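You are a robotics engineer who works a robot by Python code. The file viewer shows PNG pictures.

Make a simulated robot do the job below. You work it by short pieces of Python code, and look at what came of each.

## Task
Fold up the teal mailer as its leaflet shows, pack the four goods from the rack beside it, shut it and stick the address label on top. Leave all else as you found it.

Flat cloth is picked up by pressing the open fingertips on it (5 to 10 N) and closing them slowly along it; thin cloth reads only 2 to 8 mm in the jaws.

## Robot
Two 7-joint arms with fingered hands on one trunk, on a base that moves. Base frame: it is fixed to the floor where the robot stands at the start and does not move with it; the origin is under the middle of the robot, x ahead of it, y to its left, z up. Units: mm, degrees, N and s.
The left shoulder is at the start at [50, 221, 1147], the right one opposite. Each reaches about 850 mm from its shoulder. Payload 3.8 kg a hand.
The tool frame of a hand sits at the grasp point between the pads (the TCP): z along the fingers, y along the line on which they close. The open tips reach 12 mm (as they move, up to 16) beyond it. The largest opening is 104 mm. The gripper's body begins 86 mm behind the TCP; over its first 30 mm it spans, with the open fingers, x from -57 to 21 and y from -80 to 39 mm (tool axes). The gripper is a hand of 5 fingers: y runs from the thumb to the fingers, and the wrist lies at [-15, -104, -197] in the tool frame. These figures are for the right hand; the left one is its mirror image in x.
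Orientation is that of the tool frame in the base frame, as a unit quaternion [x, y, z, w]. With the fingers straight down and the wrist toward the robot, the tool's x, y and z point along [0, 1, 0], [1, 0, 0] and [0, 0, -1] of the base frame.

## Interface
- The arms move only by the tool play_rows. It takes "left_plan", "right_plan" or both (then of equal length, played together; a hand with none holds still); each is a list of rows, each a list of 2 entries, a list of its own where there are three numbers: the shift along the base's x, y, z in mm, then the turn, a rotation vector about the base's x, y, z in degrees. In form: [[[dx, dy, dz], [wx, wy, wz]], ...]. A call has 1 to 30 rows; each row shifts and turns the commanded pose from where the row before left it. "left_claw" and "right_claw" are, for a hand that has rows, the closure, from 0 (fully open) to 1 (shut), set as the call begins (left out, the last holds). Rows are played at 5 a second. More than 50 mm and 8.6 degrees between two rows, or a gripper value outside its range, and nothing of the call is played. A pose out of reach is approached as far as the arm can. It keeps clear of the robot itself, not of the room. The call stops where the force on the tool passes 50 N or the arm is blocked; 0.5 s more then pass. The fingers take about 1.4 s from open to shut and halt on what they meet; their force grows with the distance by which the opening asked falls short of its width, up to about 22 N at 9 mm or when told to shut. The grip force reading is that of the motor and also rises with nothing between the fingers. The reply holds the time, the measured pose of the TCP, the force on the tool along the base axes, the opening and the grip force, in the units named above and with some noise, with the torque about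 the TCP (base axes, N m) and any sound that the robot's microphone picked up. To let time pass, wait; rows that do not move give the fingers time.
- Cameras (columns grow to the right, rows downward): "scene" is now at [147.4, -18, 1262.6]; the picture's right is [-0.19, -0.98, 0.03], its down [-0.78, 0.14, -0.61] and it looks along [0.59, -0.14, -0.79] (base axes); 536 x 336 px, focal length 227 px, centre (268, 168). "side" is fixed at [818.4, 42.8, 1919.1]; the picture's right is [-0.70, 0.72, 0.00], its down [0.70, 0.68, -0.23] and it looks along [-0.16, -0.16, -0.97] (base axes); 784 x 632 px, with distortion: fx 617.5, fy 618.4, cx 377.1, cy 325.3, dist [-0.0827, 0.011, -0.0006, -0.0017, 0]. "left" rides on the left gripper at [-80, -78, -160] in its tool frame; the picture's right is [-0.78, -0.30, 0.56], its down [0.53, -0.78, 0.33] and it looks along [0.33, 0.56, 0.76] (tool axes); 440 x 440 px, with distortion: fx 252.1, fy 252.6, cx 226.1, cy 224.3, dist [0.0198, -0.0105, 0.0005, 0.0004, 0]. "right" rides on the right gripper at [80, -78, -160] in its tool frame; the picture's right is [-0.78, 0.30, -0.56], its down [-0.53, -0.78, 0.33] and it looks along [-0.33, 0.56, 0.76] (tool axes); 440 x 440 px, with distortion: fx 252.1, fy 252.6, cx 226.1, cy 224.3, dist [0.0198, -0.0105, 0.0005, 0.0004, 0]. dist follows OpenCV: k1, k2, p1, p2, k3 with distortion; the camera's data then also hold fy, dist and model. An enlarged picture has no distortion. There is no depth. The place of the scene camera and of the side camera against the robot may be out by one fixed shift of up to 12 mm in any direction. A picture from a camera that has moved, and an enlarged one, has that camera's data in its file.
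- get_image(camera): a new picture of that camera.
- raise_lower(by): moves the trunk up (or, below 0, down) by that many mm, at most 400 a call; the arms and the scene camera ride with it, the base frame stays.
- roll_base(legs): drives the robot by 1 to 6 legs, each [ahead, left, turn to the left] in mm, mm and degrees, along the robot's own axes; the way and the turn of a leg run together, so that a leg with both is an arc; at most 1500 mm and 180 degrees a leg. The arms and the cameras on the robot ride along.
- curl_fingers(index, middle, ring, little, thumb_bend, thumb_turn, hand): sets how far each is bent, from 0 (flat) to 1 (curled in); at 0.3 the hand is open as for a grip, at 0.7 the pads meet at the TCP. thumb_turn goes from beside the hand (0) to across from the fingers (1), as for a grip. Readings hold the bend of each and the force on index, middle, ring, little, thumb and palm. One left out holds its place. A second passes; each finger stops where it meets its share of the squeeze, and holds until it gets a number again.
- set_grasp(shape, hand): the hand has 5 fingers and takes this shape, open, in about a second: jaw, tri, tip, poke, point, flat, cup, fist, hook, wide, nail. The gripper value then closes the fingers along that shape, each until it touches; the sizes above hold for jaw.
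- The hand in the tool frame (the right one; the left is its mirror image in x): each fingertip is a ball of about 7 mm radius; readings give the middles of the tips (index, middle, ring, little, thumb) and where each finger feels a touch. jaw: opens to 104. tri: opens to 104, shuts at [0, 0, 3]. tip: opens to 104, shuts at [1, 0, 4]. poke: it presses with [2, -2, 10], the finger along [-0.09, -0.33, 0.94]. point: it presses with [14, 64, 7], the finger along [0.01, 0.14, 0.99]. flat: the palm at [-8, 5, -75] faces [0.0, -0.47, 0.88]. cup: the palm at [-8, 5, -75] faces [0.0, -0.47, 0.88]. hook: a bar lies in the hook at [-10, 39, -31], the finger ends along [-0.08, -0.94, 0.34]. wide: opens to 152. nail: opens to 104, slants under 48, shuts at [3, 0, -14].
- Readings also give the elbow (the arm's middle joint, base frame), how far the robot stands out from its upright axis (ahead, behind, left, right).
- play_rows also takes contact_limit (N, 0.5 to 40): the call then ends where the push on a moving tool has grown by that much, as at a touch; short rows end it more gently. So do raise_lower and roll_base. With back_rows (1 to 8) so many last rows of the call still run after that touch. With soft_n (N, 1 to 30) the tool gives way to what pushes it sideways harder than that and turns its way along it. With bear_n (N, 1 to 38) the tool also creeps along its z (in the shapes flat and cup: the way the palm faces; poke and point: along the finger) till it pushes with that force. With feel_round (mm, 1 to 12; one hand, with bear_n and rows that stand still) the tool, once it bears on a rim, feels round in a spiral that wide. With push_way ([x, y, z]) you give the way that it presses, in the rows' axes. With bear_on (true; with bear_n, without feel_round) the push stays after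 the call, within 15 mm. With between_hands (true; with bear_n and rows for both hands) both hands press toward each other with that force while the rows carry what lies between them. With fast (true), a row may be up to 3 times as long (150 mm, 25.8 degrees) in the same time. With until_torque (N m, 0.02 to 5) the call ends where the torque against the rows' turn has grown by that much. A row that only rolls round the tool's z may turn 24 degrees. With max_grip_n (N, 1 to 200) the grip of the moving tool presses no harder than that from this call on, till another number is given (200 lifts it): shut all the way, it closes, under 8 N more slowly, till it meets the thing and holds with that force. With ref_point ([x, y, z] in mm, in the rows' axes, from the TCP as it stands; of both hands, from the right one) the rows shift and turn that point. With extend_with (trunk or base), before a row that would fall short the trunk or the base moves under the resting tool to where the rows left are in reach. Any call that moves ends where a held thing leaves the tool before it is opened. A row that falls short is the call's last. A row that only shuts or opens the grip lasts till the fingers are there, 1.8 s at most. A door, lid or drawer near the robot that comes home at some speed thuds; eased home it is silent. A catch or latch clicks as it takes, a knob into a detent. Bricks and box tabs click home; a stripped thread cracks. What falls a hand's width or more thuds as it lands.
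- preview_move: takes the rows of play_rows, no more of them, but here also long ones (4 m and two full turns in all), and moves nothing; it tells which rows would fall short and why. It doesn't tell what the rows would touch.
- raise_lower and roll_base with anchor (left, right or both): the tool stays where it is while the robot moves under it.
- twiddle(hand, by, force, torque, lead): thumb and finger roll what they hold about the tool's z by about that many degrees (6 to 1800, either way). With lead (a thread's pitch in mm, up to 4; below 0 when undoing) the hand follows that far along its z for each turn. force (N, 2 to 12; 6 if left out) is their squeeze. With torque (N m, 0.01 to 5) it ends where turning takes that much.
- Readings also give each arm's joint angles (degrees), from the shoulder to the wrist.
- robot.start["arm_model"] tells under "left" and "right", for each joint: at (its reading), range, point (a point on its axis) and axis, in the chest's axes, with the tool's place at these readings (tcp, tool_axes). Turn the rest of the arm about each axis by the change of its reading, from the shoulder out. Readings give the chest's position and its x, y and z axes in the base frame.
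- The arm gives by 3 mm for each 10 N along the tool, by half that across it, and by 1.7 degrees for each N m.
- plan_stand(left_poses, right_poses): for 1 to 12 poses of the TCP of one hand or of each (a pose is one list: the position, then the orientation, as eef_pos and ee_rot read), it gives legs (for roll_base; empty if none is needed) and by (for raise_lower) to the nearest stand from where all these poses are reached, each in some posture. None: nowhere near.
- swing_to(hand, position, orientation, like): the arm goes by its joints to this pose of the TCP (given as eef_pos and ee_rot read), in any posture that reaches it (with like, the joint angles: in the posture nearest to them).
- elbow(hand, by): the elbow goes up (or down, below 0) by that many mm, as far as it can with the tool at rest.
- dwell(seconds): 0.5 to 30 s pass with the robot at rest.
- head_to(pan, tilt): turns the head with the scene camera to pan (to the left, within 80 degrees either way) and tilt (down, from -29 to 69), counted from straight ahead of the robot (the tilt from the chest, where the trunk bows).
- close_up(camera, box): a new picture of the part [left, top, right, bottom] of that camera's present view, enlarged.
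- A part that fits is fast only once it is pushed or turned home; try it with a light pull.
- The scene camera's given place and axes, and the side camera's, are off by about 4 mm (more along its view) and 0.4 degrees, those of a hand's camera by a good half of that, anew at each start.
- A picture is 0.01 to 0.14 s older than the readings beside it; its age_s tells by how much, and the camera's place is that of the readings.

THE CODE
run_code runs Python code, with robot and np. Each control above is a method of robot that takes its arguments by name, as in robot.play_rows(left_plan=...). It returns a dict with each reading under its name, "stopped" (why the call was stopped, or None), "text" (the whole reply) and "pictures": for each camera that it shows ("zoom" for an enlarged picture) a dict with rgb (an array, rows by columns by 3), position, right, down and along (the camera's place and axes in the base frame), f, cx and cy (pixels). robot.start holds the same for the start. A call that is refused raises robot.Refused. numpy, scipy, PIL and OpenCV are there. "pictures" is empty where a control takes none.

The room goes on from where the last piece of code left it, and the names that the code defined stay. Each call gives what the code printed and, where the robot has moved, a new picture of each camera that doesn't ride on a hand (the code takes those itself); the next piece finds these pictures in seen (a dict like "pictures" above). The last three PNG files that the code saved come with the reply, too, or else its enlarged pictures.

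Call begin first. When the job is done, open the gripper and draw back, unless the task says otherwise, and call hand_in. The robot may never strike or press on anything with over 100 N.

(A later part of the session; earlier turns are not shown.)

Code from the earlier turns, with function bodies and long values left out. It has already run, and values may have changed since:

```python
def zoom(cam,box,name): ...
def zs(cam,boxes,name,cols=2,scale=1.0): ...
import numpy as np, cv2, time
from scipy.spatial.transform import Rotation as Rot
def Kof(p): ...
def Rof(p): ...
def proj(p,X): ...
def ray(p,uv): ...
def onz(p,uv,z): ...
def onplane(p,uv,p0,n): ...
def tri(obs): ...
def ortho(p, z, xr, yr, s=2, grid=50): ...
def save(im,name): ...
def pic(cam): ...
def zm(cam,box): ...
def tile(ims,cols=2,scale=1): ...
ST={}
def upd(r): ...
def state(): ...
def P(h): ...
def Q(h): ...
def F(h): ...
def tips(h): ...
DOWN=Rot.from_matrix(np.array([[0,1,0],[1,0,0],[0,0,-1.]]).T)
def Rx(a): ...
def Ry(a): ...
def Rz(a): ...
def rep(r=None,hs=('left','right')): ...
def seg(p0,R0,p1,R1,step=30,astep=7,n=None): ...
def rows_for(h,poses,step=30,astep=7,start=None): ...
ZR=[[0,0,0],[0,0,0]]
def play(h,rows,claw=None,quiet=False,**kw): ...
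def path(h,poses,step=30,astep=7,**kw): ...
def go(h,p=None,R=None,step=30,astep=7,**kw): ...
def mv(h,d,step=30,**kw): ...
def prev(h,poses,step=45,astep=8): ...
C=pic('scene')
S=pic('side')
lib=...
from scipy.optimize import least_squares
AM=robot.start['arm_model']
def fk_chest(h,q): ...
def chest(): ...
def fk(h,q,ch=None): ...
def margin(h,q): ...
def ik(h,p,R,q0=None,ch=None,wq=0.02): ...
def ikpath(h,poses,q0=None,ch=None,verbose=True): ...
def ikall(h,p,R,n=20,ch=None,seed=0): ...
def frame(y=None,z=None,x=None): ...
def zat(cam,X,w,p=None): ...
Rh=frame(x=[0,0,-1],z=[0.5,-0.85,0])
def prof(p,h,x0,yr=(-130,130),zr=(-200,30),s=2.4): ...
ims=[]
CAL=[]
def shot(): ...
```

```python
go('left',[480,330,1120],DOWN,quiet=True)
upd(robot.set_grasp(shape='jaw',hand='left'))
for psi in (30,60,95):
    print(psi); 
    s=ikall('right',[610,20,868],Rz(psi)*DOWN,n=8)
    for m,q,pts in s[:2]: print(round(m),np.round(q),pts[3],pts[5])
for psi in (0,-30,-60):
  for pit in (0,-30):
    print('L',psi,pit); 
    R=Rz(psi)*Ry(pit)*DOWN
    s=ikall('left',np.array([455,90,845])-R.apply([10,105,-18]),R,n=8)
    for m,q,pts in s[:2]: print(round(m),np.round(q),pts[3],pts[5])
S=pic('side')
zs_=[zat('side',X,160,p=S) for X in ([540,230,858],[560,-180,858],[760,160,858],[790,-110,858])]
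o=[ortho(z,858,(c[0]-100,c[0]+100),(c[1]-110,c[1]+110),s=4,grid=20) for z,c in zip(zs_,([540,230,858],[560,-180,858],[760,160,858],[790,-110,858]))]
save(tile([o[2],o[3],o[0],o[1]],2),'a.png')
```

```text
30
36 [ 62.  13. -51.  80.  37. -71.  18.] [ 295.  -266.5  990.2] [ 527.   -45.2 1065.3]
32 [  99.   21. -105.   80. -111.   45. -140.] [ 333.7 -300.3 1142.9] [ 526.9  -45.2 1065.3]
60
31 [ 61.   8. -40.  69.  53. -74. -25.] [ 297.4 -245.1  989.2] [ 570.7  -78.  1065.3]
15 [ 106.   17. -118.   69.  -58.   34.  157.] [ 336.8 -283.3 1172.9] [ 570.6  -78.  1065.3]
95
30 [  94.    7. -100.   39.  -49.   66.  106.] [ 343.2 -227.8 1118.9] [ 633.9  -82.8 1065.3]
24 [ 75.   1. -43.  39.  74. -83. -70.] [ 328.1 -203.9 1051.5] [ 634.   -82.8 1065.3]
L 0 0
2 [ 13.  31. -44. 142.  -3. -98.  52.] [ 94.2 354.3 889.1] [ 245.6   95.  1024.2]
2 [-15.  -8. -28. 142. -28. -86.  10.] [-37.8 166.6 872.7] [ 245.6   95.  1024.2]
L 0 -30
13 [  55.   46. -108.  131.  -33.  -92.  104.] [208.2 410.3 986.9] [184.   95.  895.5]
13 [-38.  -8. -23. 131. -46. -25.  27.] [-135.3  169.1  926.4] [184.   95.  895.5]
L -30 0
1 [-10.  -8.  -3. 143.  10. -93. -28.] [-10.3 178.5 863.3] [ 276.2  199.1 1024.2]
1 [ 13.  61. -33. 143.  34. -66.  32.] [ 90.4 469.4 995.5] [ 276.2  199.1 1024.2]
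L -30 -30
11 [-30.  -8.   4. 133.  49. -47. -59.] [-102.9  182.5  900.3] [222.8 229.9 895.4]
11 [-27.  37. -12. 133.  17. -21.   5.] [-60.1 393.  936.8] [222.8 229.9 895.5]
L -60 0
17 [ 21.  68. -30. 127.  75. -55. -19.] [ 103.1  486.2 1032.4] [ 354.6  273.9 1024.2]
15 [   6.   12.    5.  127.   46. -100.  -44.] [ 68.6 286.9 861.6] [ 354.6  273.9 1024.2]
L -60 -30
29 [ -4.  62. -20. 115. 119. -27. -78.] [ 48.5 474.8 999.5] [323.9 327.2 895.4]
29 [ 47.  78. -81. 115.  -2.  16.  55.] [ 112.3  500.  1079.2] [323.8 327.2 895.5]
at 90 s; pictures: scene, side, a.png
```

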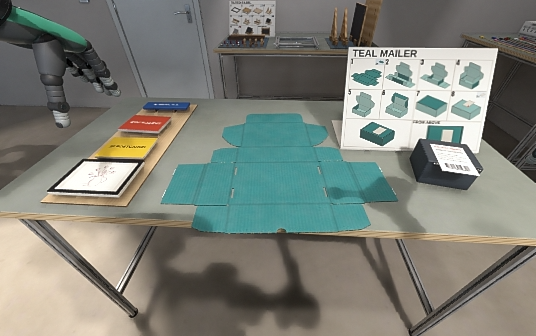

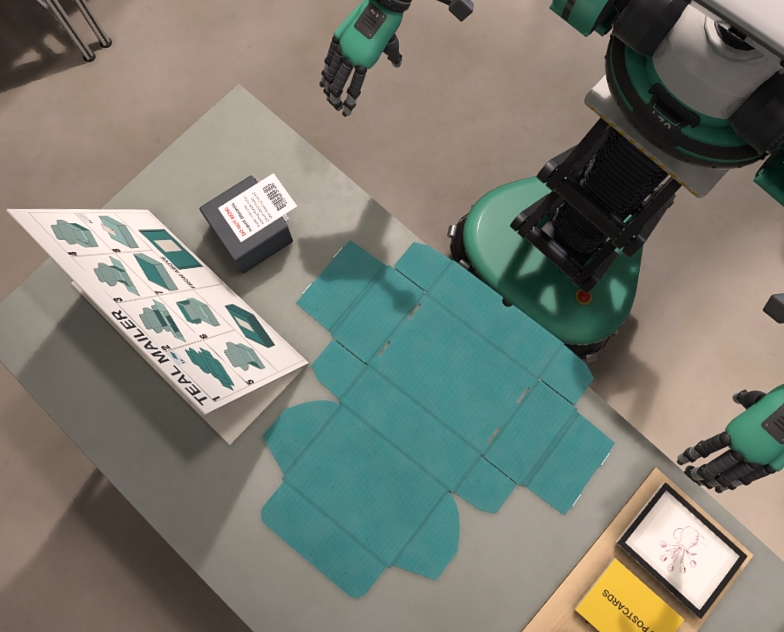

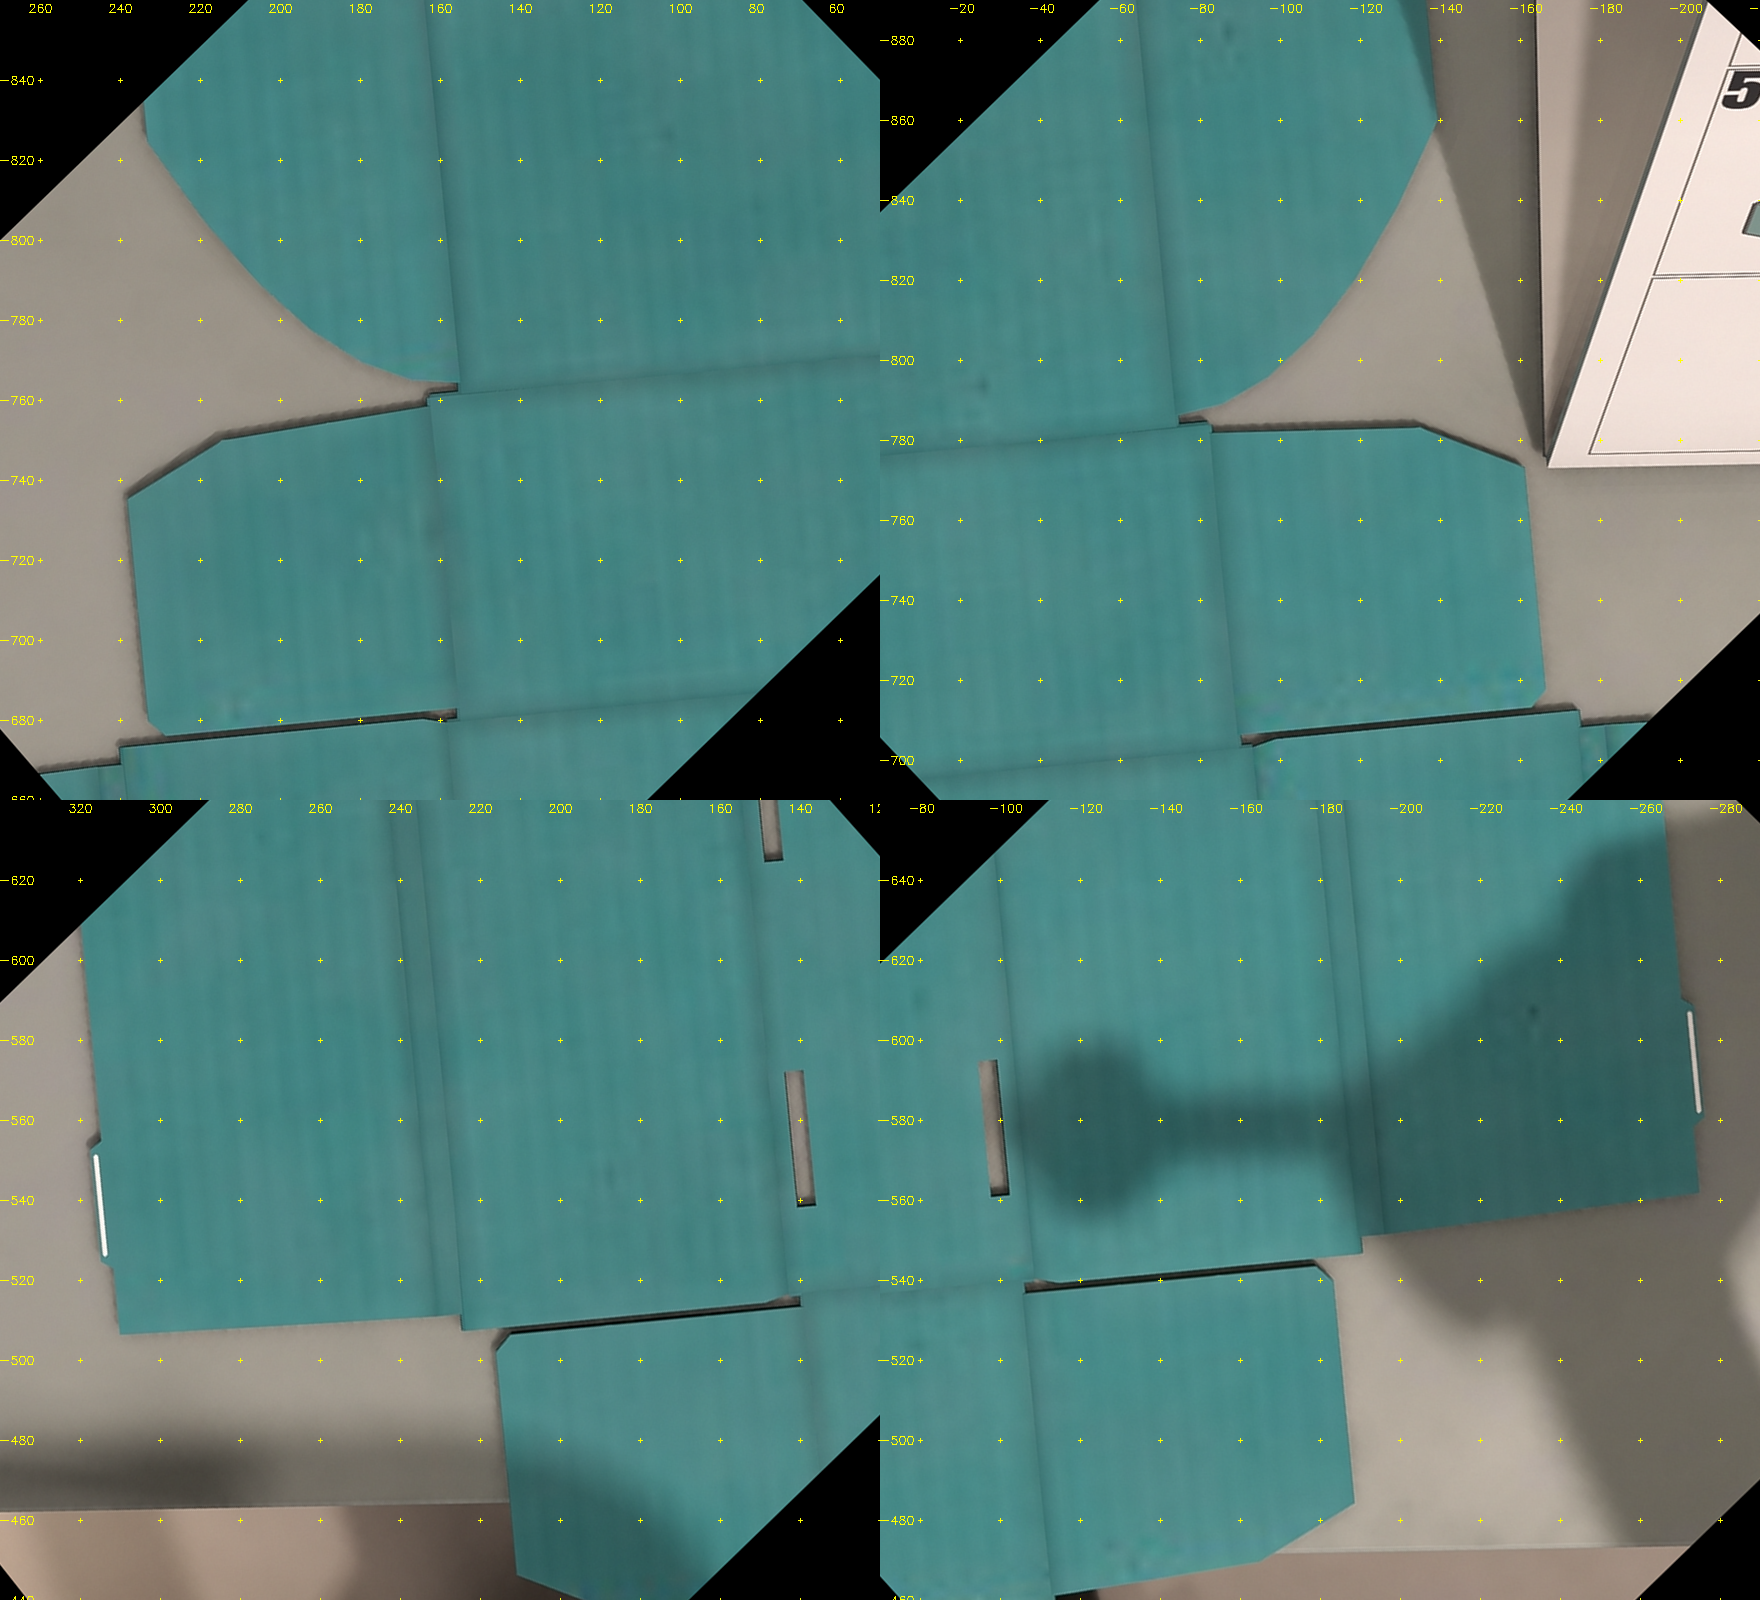

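```python
lib = r'''
# blank model: box frame u (to the back), v (left), w (up); origin floor centre, top face
BX=dict(x=609.9,y=24.9,z=858.,yaw=5.41)
ANG={k:0. for k in 'front back lid tuck eFL eFR eBL eBR sL sR rL rR iL iR dL dR'.split()}
def _mir(P_): return [(a,-b) for a,b in P_]
def _mu(P_): return [(-a,b) for a,b in P_]
_ear=[(84.5,123.7),(84.5,196),(88,199.8),(145,199.8),(157,176),(161.5,123.7)]
_out=[(-82.5,126.7),(-83.3,208.4),(83.3,208.4),(82.5,126.7)]
_rim=[(-79.2,208.4),(-79.2,214.4),(79.2,214.4),(79.2,208.4)]
_inn=[(-79.2,214.4),(-76,293.6),(-59,293.6),(-57,296.5),(-30,296.5),(-28,293.6),(28,293.6),(30,296.5),(57,296.5),(59,293.6),(76,293.6),(79.2,214.4)]
_dust=[(166,115.6),(168,127),(174,141),(184,153),(202,169),(233,187),(291,187),(317,115.6)]
PAN={'floor':(None,None,None,[(-82.5,-126.7),(-82.5,126.7),(82.5,126.7),(82.5,-126.7)]),
 'front':('floor',(-82.5,0),(0,1),[(-82.5,-123.7),(-163,-123.7),(-163,123.7),(-82.5,123.7)]),
 'back':('floor',(82.5,0),(0,-1),[(82.5,-123.7),(164,-123.7),(164,123.7),(82.5,123.7)]),
 'lid':('back',(164,0),(0,-1),[(164,-115.6),(323.5,-115.6),(323.5,115.6),(164,115.6)]),
 'tuck':('lid',(323.5,0),(0,-1),[(323.5,-110.5),(380,-110),(393,-104),(398,-92),(398,92),(393,104),(380,110),(323.5,110.5)]),
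 'eBL':('back',(0,123.7),(1,0),_ear),'eBR':('back',(0,-123.7),(-1,0),_mir(_ear)),
 'eFL':('front',(0,123.7),(1,0),_mu(_ear)),'eFR':('front',(0,-123.7),(-1,0),_mir(_mu(_ear))),
 'sL':('floor',(0,126.7),(1,0),_out),'sR':('floor',(0,-126.7),(-1,0),_mir(_out)),
 'rL':('sL',(0,208.4),(1,0),_rim),'rR':('sR',(0,-208.4),(-1,0),_mir(_rim)),
 'iL':('rL',(0,214.4),(1,0),_inn),'iR':('rR',(0,-214.4),(-1,0),_mir(_inn)),
 'dL':('lid',(0,115.6),(1,0),_dust),'dR':('lid',(0,-115.6),(-1,0),_mir(_dust))}
def BR(bx=None): return Rz((bx or BX)['yaw'])
def B(p,bx=None):
    bx=bx or BX; return BR(bx).apply(np.array(p,float))+[bx['x'],bx['y'],bx['z']]
def Binv(p,bx=None):
    bx=bx or BX; return BR(bx).inv().apply(np.array(p,float)-[bx['x'],bx['y'],bx['z']])
def pT(name,ang=None):
    ang=ang or ANG
    par,pt,ax,_=PAN[name]
    if par is None: return np.eye(3),np.zeros(3)
    R,t=pT(par,ang); Ri=Rot.from_rotvec(np.radians(ang[name])*np.array([ax[0],ax[1],0.])).as_matrix(); p=np.array([pt[0],pt[1],0.])
    return R@Ri, R@(p-Ri@p)+t
def ppt(name,q,ang=None):
    q=np.atleast_2d(np.array(q,float))
    if q.shape[1]==2: q=np.c_[q,np.zeros(len(q))]
    R,t=pT(name,ang); o=q@R.T+t
    return o
def overlay(p,ang=None,bx=None,col=(255,255,0),names=None,s=1,hands=True):
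    im=np.ascontiguousarray(cv2.resize(p['rgb'],None,fx=s,fy=s,interpolation=cv2.INTER_CUBIC)) if s!=1 else p['rgb'].copy()
    for n in (names or PAN):
        W=B(ppt(n,PAN[n][3],ang),bx); W=np.vstack([W,W[:1]])
        pts=np.vstack([np.linspace(W[i],W[i+1],6) for i in range(len(W)-1)])
        uv=proj(p,pts)
        for a,b in zip(uv[:-1],uv[1:]):
            if a[0]>-5e3 and b[0]>-5e3: cv2.line(im,tuple(np.round(((a+.5)*s-.5)*8).astype(int)),tuple(np.round(((b+.5)*s-.5)*8).astype(int)),col,1,cv2.LINE_AA,3)
    return im
'''
open('lib3.py','w').write(lib); exec(lib)
Rhold=Rz(85)*DOWN
go('right',[520,-200,1060],Rz(45)*DOWN,quiet=True)
go('right',B([5,-10,80]),Rhold)
go('right',B([5,-10,30]),Rhold)
r=mv('right',[0,0,-30],step=3,contact_limit=3)
print(tips('right')); print(r['text'])
save(overlay(zat('side',B([80,0,0]),440)),'a.png')
save(overlay(zat('scene',B([30,0,0]),280),s=2),'b.png')
```

```text
> right hand out of reach, approached as far as the arm can: row 7 (row 7: joint 1, 2 at its end (1 is at the shoulder); short by 28.0 mm and 4.0 degrees)
  > right joints allow a turn about the tool's z of: [60.0, 0.0]
r p [582.3 -55.1 978.3] F [ 0.2 -0.3 -0.4] w 104.0 ff [0.0, 0.0, 0.0, 0.1, 0.0, 0.1] q [-68, 147, 72, 78, 126, -52, -38]
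  > right hand out of reach, approached as far as the arm can: row 1 (row 1: joint 1, 2 at its end (1 is at the shoulder); short by 30.0 mm and 3.0 degrees)
  > right joints allow a turn about the tool's z of: [60.0, 0.0]
r p [583.6 -54.6 977.4] F [0.1 1.  0.5] w 104.0 ff [0.1, 0.0, 0.0, 0.0, 0.1, 0.1] q [-68, 147, 72, 78, 126, -52, -38]
  > right joints allow a turn about the tool's z of: [60.0, 0.0]
r p [579.2 -59.5 946.4] F [-0.5  0.5 -1. ] w 104.0 ff [0.0, 0.0, 0.1, 0.0, 0.0, 0.0] q [-68, 147, 66, 79, 130, -47, -42]
[[ 592.6   -2.6  943.4]
 [ 608.1   -6.4  942.3]
 [ 624.4  -11.8  946.7]
 [ 638.4  -20.   965.8]
 [ 560.9 -115.3  944.4]]
time_s: 98.8
left_eef_pos: [481.5, 330.7, 1121.0]
left_ee_rot: [0.707, 0.707, -0.001, -0.002]
left_wrist_force: [-0.7, -0.3, 0.8]
left_moment: [0.0, -0.02, -0.02]
left_grip_width: 97.9
left_gripper_force: 0.2
left_shape: jaw
left_bend: [0.32, 0.3, 0.3, 0.3, 0.34, 0.97]
left_finger forces: [0.0, 0.0, 0.1, 0.0, 0.1, 0.0]
left_fingertips: [[-6.2, 55.0, 3.6], [11.5, 58.4, 3.7], [26.8, 59.7, -0.1], [43.2, 57.0, -19.1], [0.1, -58.6, 2.5]]
left_joint angles: [79.9, 75.4, -40.4, 114.0, 77.4, -91.2, 32.9]
left_elbow: [145.4, 500.1, 1145.1]
right_eef_pos: [579.2, -59.5, 946.4]
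right_ee_rot: [0.161, 0.987, 0.003, 0.0]
right_wrist_force: [-0.5, 0.5, -1.0]
right_moment: [0.01, 0.01, -0.05]
right_grip_width: 104.0
right_gripper_force: 0.1
right_shape: jaw
right_bend: [0.3, 0.3, 0.3, 0.3, 0.3, 0.97]
right_finger forces: [0.0, 0.0, 0.1, 0.0, 0.0, 0.0]
right_fingertips: [[5.4, 58.2, 3.3], [-10.5, 59.5, 4.4], [-27.7, 59.6, 0.0], [-43.6, 56.4, -19.1], [-0.4, -58.7, 1.7]]
right_joint angles: [-67.6, 147.0, 66.5, 79.1, 129.7, -46.7, -41.7]
right_elbow: [303.6, -357.2, 1207.4]
right joints allow a turn about the tool's z of: [60.0, 0.0]
trunk travel left (down, up): [-225.0, 231.0]
robot x, y, heading: [-3.2, 2.2, 0.0]
stands out: [649.0, 316.0, 572.0, 436.0]
chest position: [8.7, 0.7, 1157.2]
chest axes: [[0.9908, 0.0, -0.1355], [0.0, 1.0, 0.0], [0.1355, 0.0, 0.9908]]
head pan, tilt: [4.9, 32.0]
at 99 s; pictures: scene, side, a.png, b.png
```

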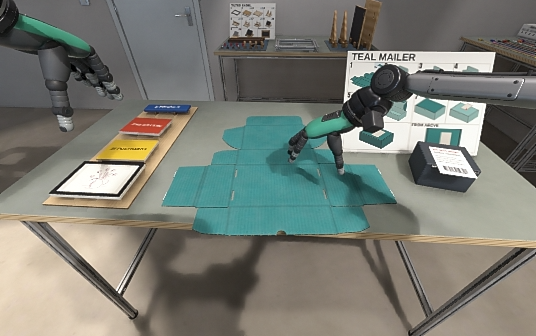

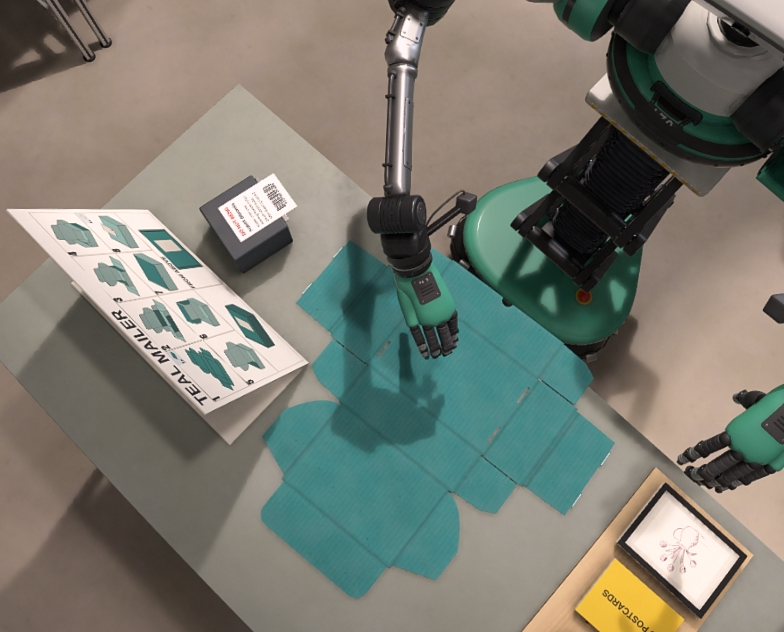

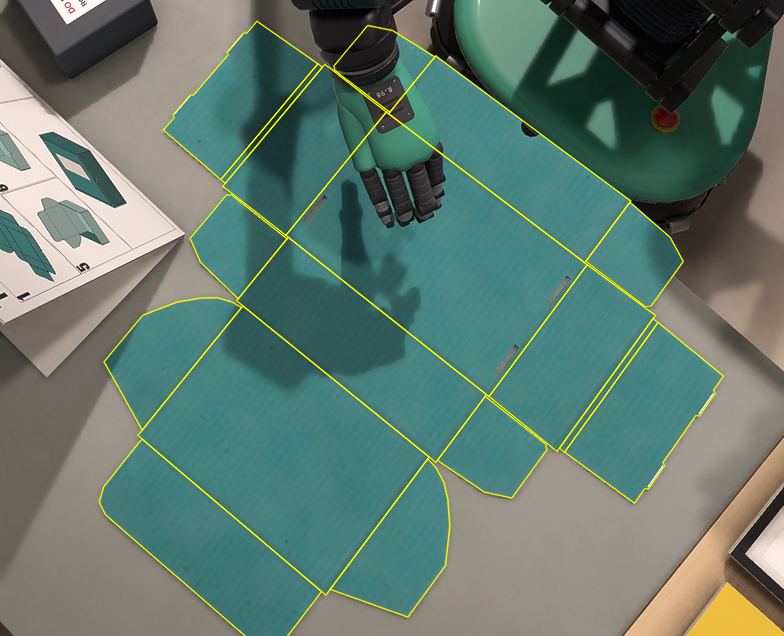

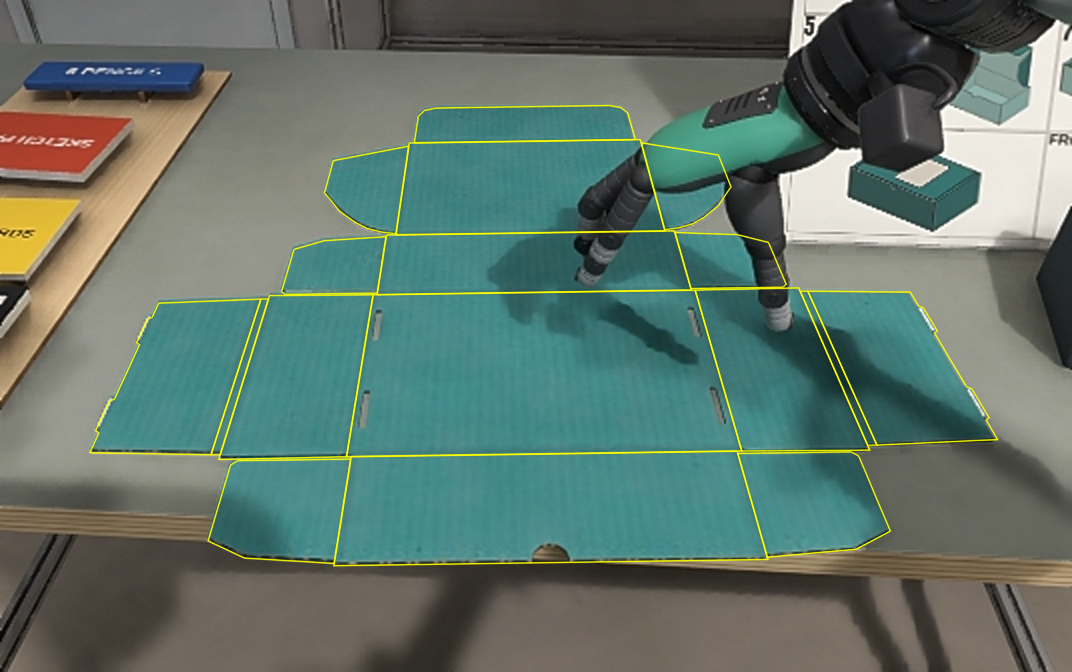

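```python
lib=r'''
class Halt(Exception): pass
def chk(r,ok=False):
    if not ok and (r['stopped'] or 'out of reach' in r['text']):
        rep(r); raise Halt(str(r['stopped']))
def rep(r=None,hs=('left','right')):
    if r is not None:
        if r.get('stopped'): print('STOPPED:',r['stopped'])
        known=('time_s','left_','right_','trunk travel','robot x','stands out','chest ','head pan','left joints allow','right joints allow')
        for l in r['text'].split('\n'):
            if not l.startswith(known) and l.strip(): print('  >',l)
    for h in hs:
        print(h[0],'p',P(h),'F',F(h),'w',ST[h+'_grip_width'],'ff',ST[h+'_finger forces'],'q',np.round(ST[h+'_joint angles']).astype(int).tolist())
def play(h,rows,claw=None,quiet=False,ok=False,**kw):
    for i in range(0,len(rows),30):
        a={h+'_plan':rows[i:i+30]}
        if claw is not None: a[h+'_claw']=claw
        r=upd(robot.play_rows(**a,**kw))
        chk(r,ok)
        if r['stopped'] or 'out of reach' in r['text']: break
    if not quiet: rep(r,(h,))
    elif 'sound' in r['text'] or 'heard' in r['text']: rep(r,())
    return r
def swing(h,p,R,like=None):
    a={} if like is None else dict(like=[float(x) for x in like])
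    r=upd(robot.swing_to(hand=h,position=[float(x) for x in p],orientation=R.as_quat().tolist(),**a)); rep(r,(h,)); return r
def curl(h,n=1,**k):
    for i in range(n): r=upd(robot.curl_fingers(hand=h,**k))
    return r
def shape(h,s): return upd(robot.set_grasp(shape=s,hand=h))
'''
open('lib4.py','w').write(lib); exec(lib)
go('right',[450,-330,1080],Rz(20)*DOWN)
q,e,a,pts=ik('right',np.array([470,-330,1080]),Rz(20)*DOWN,[70,40,-50,100,60,-80,20]); print(q,e,a,pts[3])
swing('right',[470,-330,1080],Rz(20)*DOWN,q)
```

```text
r p [ 452.2 -328.9 1076.9] F [ 0.6 -0.4  0.7] w 104.0 ff [0.0, 0.0, 0.0, 0.0, 0.0, 0.0] q [-16, 91, 47, 118, 95, -73, 10]
[ 71.8  84.  -39.4 114.6  91.2 -76.8  10.5] 0.008748228534775082 0.002603070843716186 [ 105.2 -509.7 1144.4]
r p [ 470.1 -330.4 1082. ] F [-0.9 -0.7  1. ] w 104.1 ff [0.1, 0.0, 0.0, 0.0, 0.0, 0.0] q [-56, 94, 92, 114, 96, -76, 11]
at 108 s; pictures: scene, side
```

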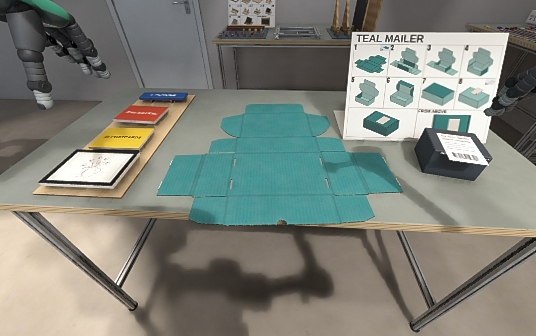

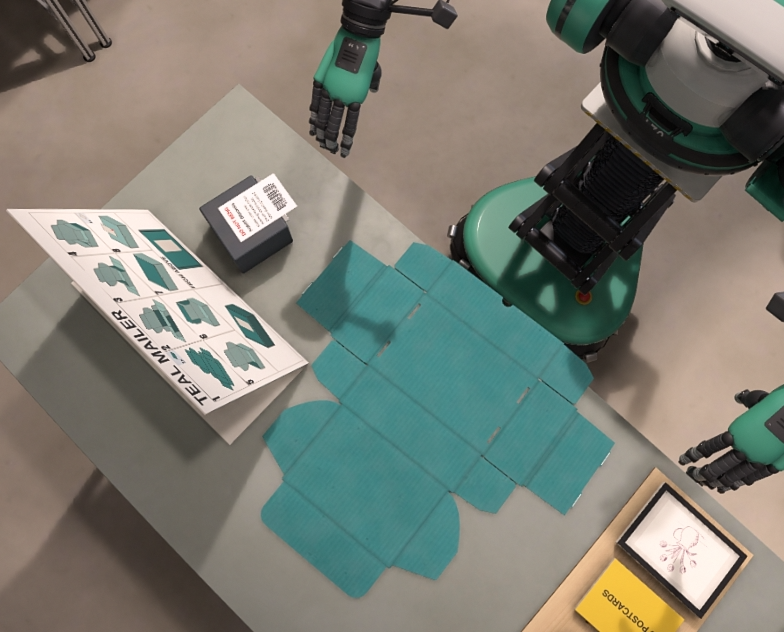

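```python
print(ST['chest position'],ST['chest axes'],ST['trunk travel left (down, up)'])
p=np.array([520,-120,1060]); R=Rz(40)*DOWN
q,e,a,pts=ik('right',p,R,[80,25,-50,100,60,-90,20]); print(q,e,a,pts[3])
swing('right',p,R,q)
print(ST['chest position'],ST['chest axes'],ST['trunk travel left (down, up)'])
prev('right',[(B([5,-10,80]),Rhold),(B([5,-10,10]),Rhold)])
```

```text
[17.5, 0.9, 1132.1] [[0.9865, 0.0, -0.1639], [0.0, 1.0, 0.0], [0.1639, 0.0, 0.9865]] [-203.0, 254.0]
[ 76.1  40.5 -38.2 107.6  71.9 -92.9  12.3] 0.002632291954945996 0.0007151524664180225 [ 280.8 -395.9 1054.8]
r p [ 521.1 -118.8 1059.3] F [-0.2  0.2  0.2] w 104.1 ff [0.0, 0.0, 0.0, 0.0, 0.0, 0.0] q [-49, 126, 75, 108, 102, -59, 14]
[19.2, -0.3, 1129.2] [[0.9856, 0.0, -0.1689], [0.0, 1.0, -0.0001], [0.1689, 0.0001, 0.9856]] [-203.0, 254.0]
right hand would fall short: row 4, 5, 6, 8 (row 4: joint 1, 2 at its end (1 is at the shoulder); short by 5.0 mm and 1.0 degrees; another posture of the arm reaches the last pose; with extend_with the robot looks for a place from which the rows are in reach)
right fingertips at the last pose, as now bent (base frame): [[614.0, 73.0, 866.0], [631.0, 72.0, 865.0], [648.0, 71.0, 869.0], [663.0, 67.0, 888.0], [609.0, -44.0, 867.0]]
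at 115 s; pictures: scene, side
```

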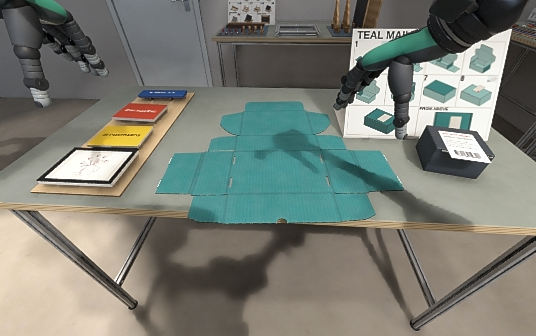

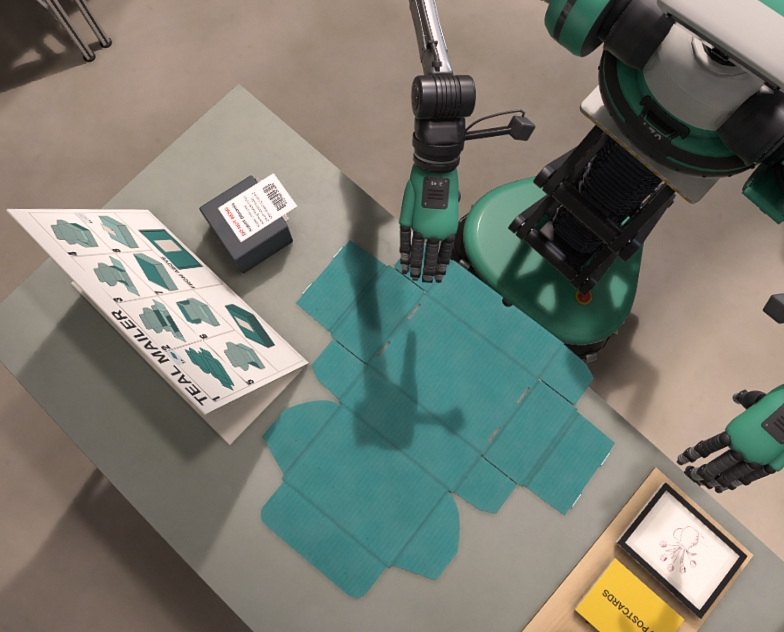

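```python
go('right',[440,-330,1060],Rz(20)*DOWN)
r=upd(robot.elbow(hand='right',by=-150)); rep(r,('right',)); print(ST['right_elbow'])
prev('right',[([520,-120,1060],Rz(40)*DOWN),(B([5,-10,80]),Rhold),(B([5,-10,10]),Rhold)])
```

```text
r p [ 440.  -329.5 1058.7] F [-0.3  0.1 -0.1] w 104.1 ff [0.0, 0.0, 0.0, 0.1, 0.0, 0.0] q [-35, 87, 67, 122, 94, -75, 11]
r p [ 440.  -329.4 1059. ] F [1.  0.2 0.5] w 104.1 ff [0.0, 0.0, 0.0, 0.0, 0.0, 0.0] q [40, 48, 14, 122, 67, -112, 5]
[175.6, -439.6, 984.1]
every row is in reach
right fingertips at the last pose, as now bent (base frame): [[614.0, 72.0, 867.0], [631.0, 72.0, 866.0], [648.0, 70.0, 870.0], [663.0, 67.0, 889.0], [610.0, -45.0, 868.0]]
at 122 s; pictures: scene, side
```

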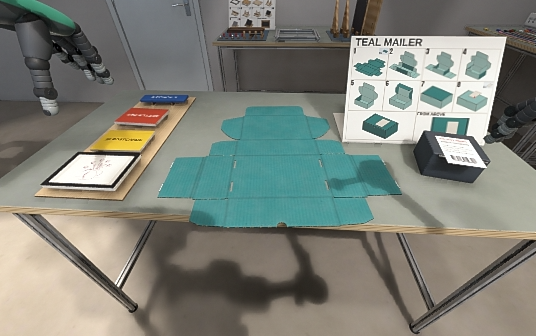

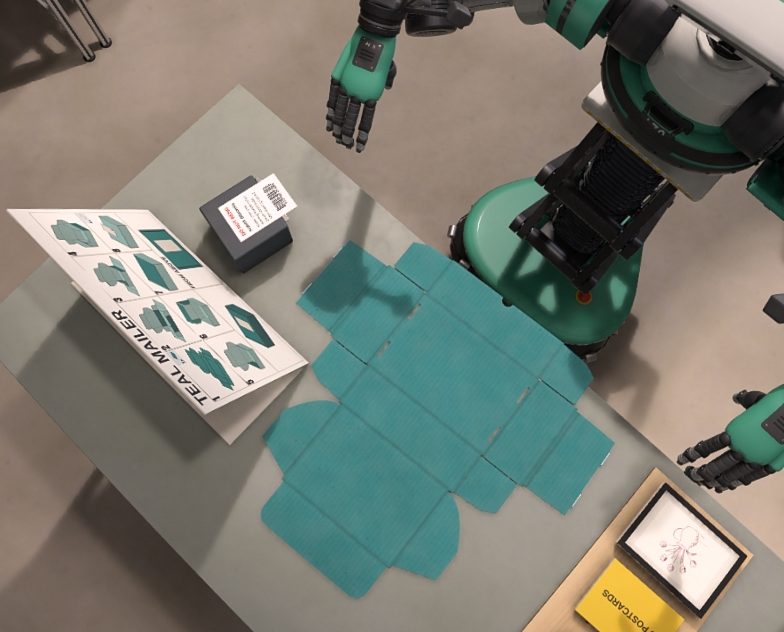

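```python
r=upd(robot.raise_lower(by=50)); rep(r); print(ST['chest position'],ST['chest axes'])
path('right',[([520,-120,1040],Rz(40)*DOWN),(B([5,-10,80]),Rhold),(B([5,-10,28]),Rhold)])
r=mv('right',[0,0,-30],step=2,contact_limit=3,ok=True)
print(tips('right')); print(r['text'])
```

```text
l p [ 481.2  331.2 1169.7] F [ 0.  -0.4 -0.1] w 97.9 ff [0.0, 0.1, 0.0, 0.0, 0.0, 0.0] q [72, 68, -29, 111, 72, -99, 30]
r p [ 439.8 -331.3 1110. ] F [-1.  -0.3  0.4] w 104.1 ff [0.1, 0.1, 0.0, 0.0, 0.0, 0.1] q [36, 58, 7, 119, 73, -101, 8]
[0.3, -0.8, 1188.2] [[0.9947, 0.0, -0.103], [0.0, 1.0, -0.0001], [0.103, 0.0001, 0.9947]]
r p [613.8  16.  887.5] F [ 0.   0.3 -1.3] w 104.1 ff [0.0, 0.1, 0.1, 0.1, 0.0, 0.0] q [70, 2, -43, 40, 71, -77, -62]
STOPPED: stopped in row 13 (right hand): the force on the tool changed by as much as was asked; the commanded pose now lies on the row's line, as far along as the tool got
  > stopped in row 13 (right hand): the force on the tool changed by as much as was asked; the commanded pose now lies on the row's line, as far along as the tool got
r p [614.7  14.  863.8] F [ 0.  -0.7  0.6] w 103.6 ff [0.0, 1.4, 0.1, 0.0, 0.1, 0.0] q [70, 0, -42, 36, 71, -75, -66]
[[614.7  72.5 860.7]
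 [630.6  72.3 859.6]
 [647.8  70.3 864.8]
 [663.3  66.1 883.1]
 [609.7 -44.5 861.9]]
time_s: 132.1
left_eef_pos: [480.5, 330.2, 1170.3]
left_ee_rot: [0.707, 0.707, -0.002, -0.004]
left_wrist_force: [-0.6, -0.8, -0.4]
left_moment: [-0.03, -0.01, 0.01]
left_grip_width: 97.9
left_gripper_force: 0.0
left_shape: jaw
left_bend: [0.32, 0.3, 0.3, 0.31, 0.34, 0.97]
left_finger forces: [0.0, 0.1, 0.0, 0.0, 0.0, 0.0]
left_fingertips: [[-6.2, 55.0, 3.6], [11.5, 58.4, 3.7], [26.8, 59.7, -0.1], [43.2, 57.0, -19.1], [0.1, -58.6, 2.5]]
left_joint angles: [71.3, 66.6, -28.1, 110.4, 71.7, -99.6, 30.1]
left_elbow: [167.4, 483.0, 1155.5]
right_eef_pos: [614.7, 14.0, 863.8]
right_ee_rot: [0.046, 0.999, 0.002, 0.0]
right_wrist_force: [0.0, -0.7, 0.6]
right_moment: [0.11, -0.04, -0.01]
right_grip_width: 103.6
right_gripper_force: 0.1
right_shape: jaw
right_bend: [0.3, 0.3, 0.3, 0.3, 0.3, 0.97]
right_finger forces: [0.0, 1.4, 0.1, 0.0, 0.1, 0.0]
right_fingertips: [[5.4, 58.2, 3.3], [-10.5, 59.5, 4.4], [-27.8, 59.1, -0.8], [-43.6, 56.4, -19.1], [-0.4, -58.7, 1.7]]
right_touch: [-, [-9.2, 62.0, 11.7], -, -, -]
right_joint angles: [69.6, 0.3, -42.3, 35.6, 71.0, -74.7, -66.2]
right_elbow: [310.4, -200.2, 1075.5]
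right joints allow a turn about the tool's z of: [140.0, 0.0]
trunk travel left (down, up): [-261.0, 195.0]
robot x, y, heading: [-3.2, 2.2, 0.0]
stands out: [679.0, 316.0, 560.0, 295.0]
chest position: [-0.9, 0.6, 1190.2]
chest axes: [[0.9949, 0.0, -0.1013], [0.0, 1.0, 0.0], [0.1013, 0.0, 0.9949]]
head pan, tilt: [4.9, 32.0]
stopped in row 13 (right hand): the force on the tool changed by as much as was asked; the commanded pose now lies on the row's line, as far along as the tool got
at 132 s; pictures: scene, side
```

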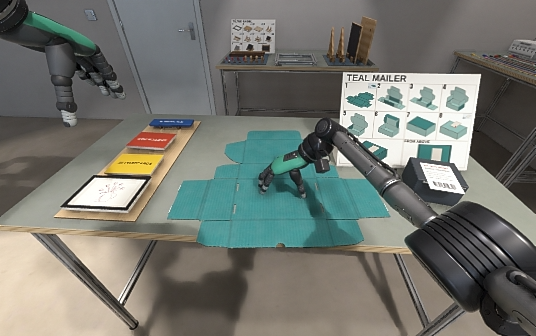

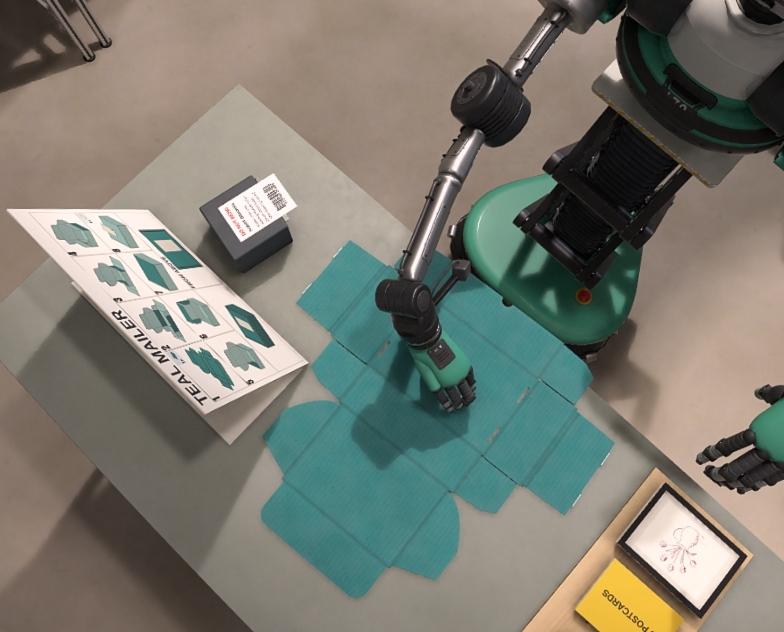

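```python
BX['z']=852.
Rp=pic('right'); Lp=pic('left')
save(tile([overlay(Rp,s=2),overlay(Lp,s=2)],2),'a.png')
zs_=[zat('right',B([-43,121,0]),120,p=Rp),zat('left',B([-43,121,0]),120,p=Lp),zat('side',B([-43,121,0]),160),zat('scene',B([-43,121,0]),90)]
c=B([-43,121,0]); c=np.round(c/10)*10
o=[ortho(z,852,(c[0]-60,c[0]+60),(c[1]-70,c[1]+70),s=5,grid=20) for z in zs_]
save(tile(o,2),'b.png')
print(Rp['position'],Lp['position'])
```

```text
[ 526.7  -56.8 1023. ] [ 401.5  249.8 1329.8]
at 135 s; pictures: a.png, b.png
```

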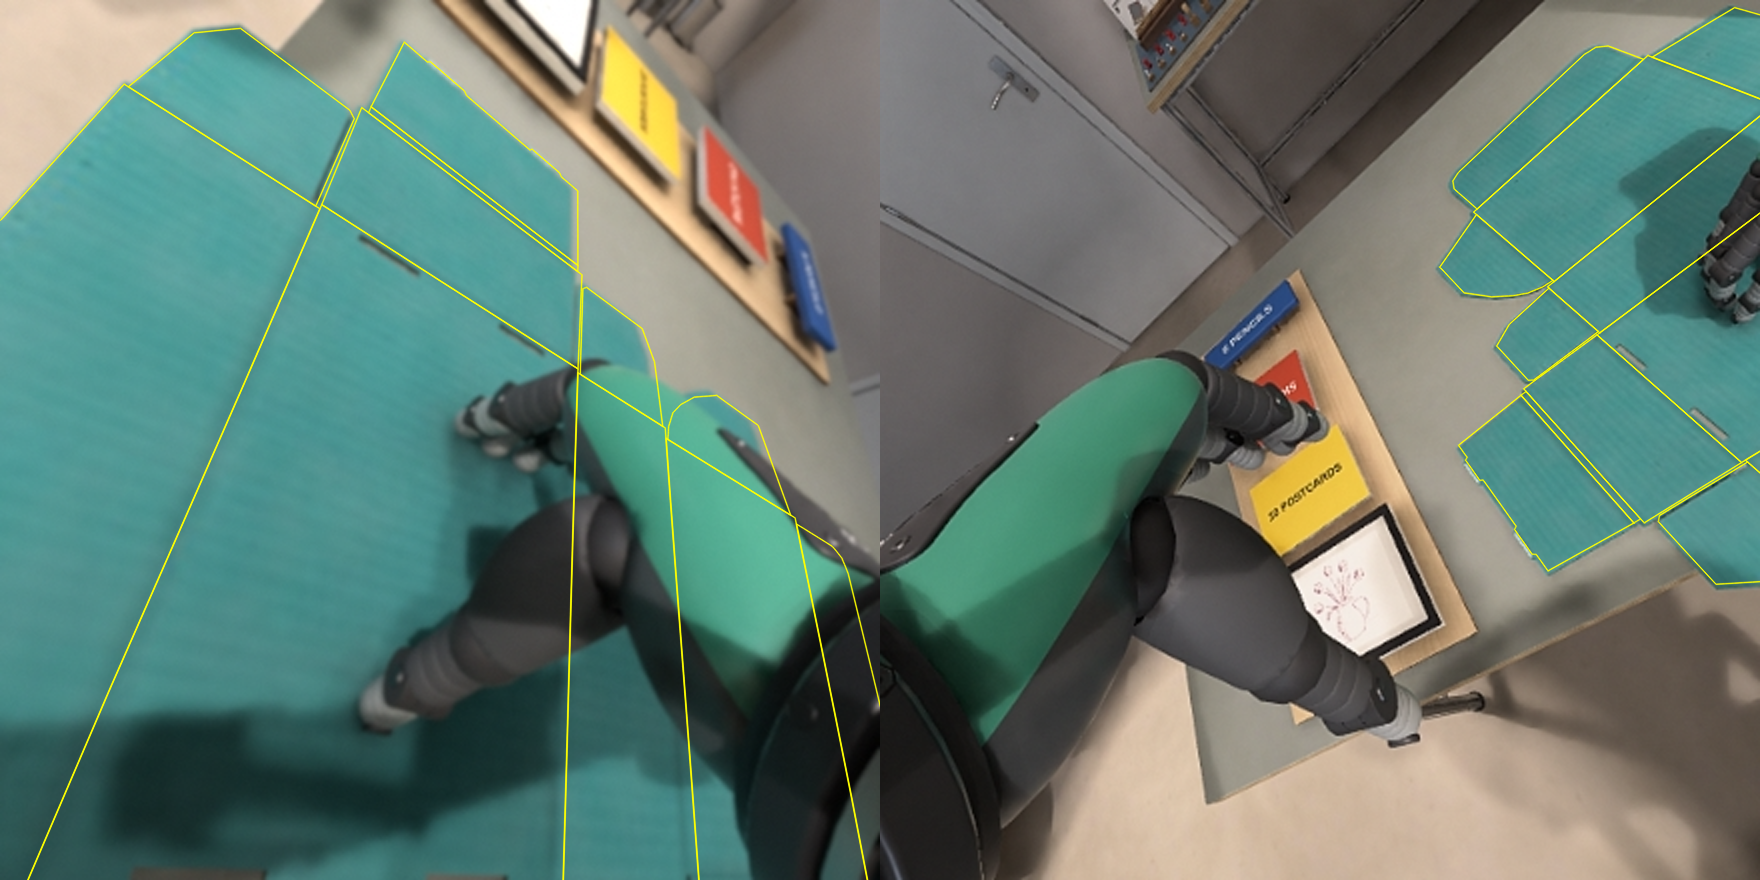

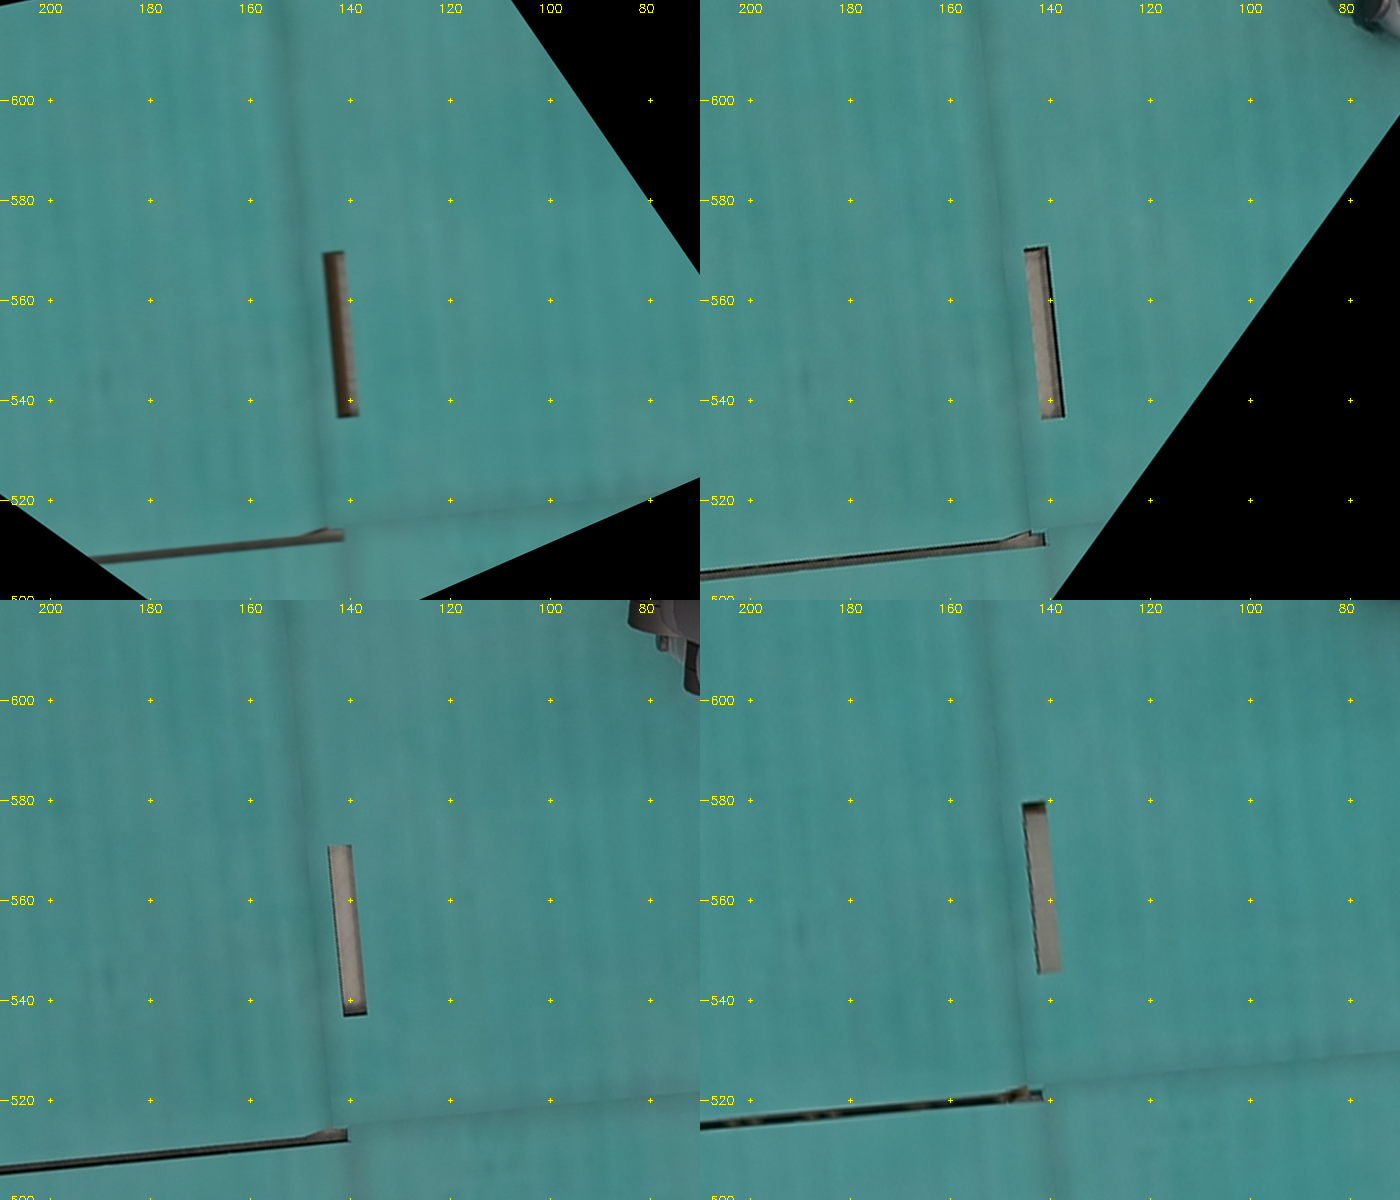

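```python
lib=r'''
OFF={'side':np.array([-1.5,1,-4.]),'scene':np.array([-3,0,-6.]),'left':np.zeros(3),'right':np.zeros(3)}
def pic(cam):
    p=dict(robot.get_image(camera=cam)['pictures'][cam]); p['position']=np.array(p['position'])+OFF[cam]; return p
def zm(cam,box):
    p=dict(robot.close_up(camera=cam,box=[float(b) for b in box])['pictures']['zoom']); p['position']=np.array(p['position'])+OFF[cam]; return p
def tcp_for(tipw,R,tipl): return np.array(tipw,float)-R.apply(np.array(tipl,float))
def HR(yaw,pitch,roll=0):
    # hand axis (wrist->flat fingers) heading yaw, pitched down by pitch; roll about that axis
    return Rz(yaw)*Ry(pitch)*Rx(roll)*Ry(-40.5)*DOWN
def bear(h,n,rows=6,**kw): return play(h,[ZR]*rows,bear_n=n,bear_on=True,**kw)
def look(c=(30,0,40),ws=380,wc=260,ov=True,name='a.png'):
    global ZS,ZC
    ZS=zat('side',B(c),ws); ZC=zat('scene',B(c),wc)
    a=overlay(ZS) if ov else ZS['rgb']; b=overlay(ZC,s=1.8) if ov else cv2.resize(ZC['rgb'],None,fx=1.8,fy=1.8,interpolation=cv2.INTER_CUBIC)
    o=np.zeros((max(a.shape[0],b.shape[0]),a.shape[1]+b.shape[1],3),np.uint8); o[:a.shape[0],:a.shape[1]]=a; o[:b.shape[0],a.shape[1]:]=b
    save(o,name)
'''
open('lib5.py','w').write(lib); exec(lib)
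BX.update(x=608.4,y=25.7,z=852.)
bear('right',8)
shape('left','flat'); shape('left','flat'); print(ST['left_fingertips'])
MT=np.array(ST['left_fingertips'][1])
R=HR(-35,18)
pre=tcp_for([390,150,900],R,MT); 
poses=[([400,330,1000],HR(-20,30)),(pre,R),(tcp_for([410,105,830],R,MT),R),(tcp_for([450,80,832],R,MT),R)]
ikpath('left',poses); prev('left',poses)
```

```text
r p [616.5  15.4 862.8] F [-1.5 -2.   7.7] w 103.4 ff [0.0, 7.7, 0.0, 0.0, 0.2, 0.0] q [70, 0, -42, 35, 71, -74, -67]
[[-11.2, 93.1, -21.0], [11.3, 102.8, -14.9], [32.1, 97.8, -23.2], [54.7, 75.8, -36.8], [-41.2, 56.8, -46.9]]
[ 400  330 1000] q [ 68 111 -69 135  86 -32  10] err 0.0 0.0 marg 9 elbow [ -29.  503. 1232.] wrist [ 275.  392. 1175.]
[310. 192. 847.] q [ 36  98 -85 143 129  22 -70] err 0.0 0.0 marg 1 elbow [  34.  514. 1196.] wrist [178. 303. 989.]
[330. 147. 777.] q [ 35  78 -88 131 135  28 -80] err 0.0 0.0 marg 13 elbow [  82.  501. 1109.] wrist [198. 258. 919.]
[370. 122. 779.] q [ 42  71 -90 127 148  29 -90] err 0.0 0.0 marg 16 elbow [ 111.  487. 1087.] wrist [238. 233. 921.]
left hand would fall short: row 8 (row 8: joint 4 at its end (1 is at the shoulder); short by 22.0 mm and 2.0 degrees; another posture of the arm reaches the last pose; with extend_with the robot looks for a place from which the rows are in reach)
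left fingertips at the last pose, as now bent (base frame): [[431.0, 68.0, 833.0], [453.0, 80.0, 831.0], [458.0, 102.0, 838.0], [451.0, 135.0, 841.0], [378.0, 69.0, 843.0]]
at 141 s; pictures: scene, side
```

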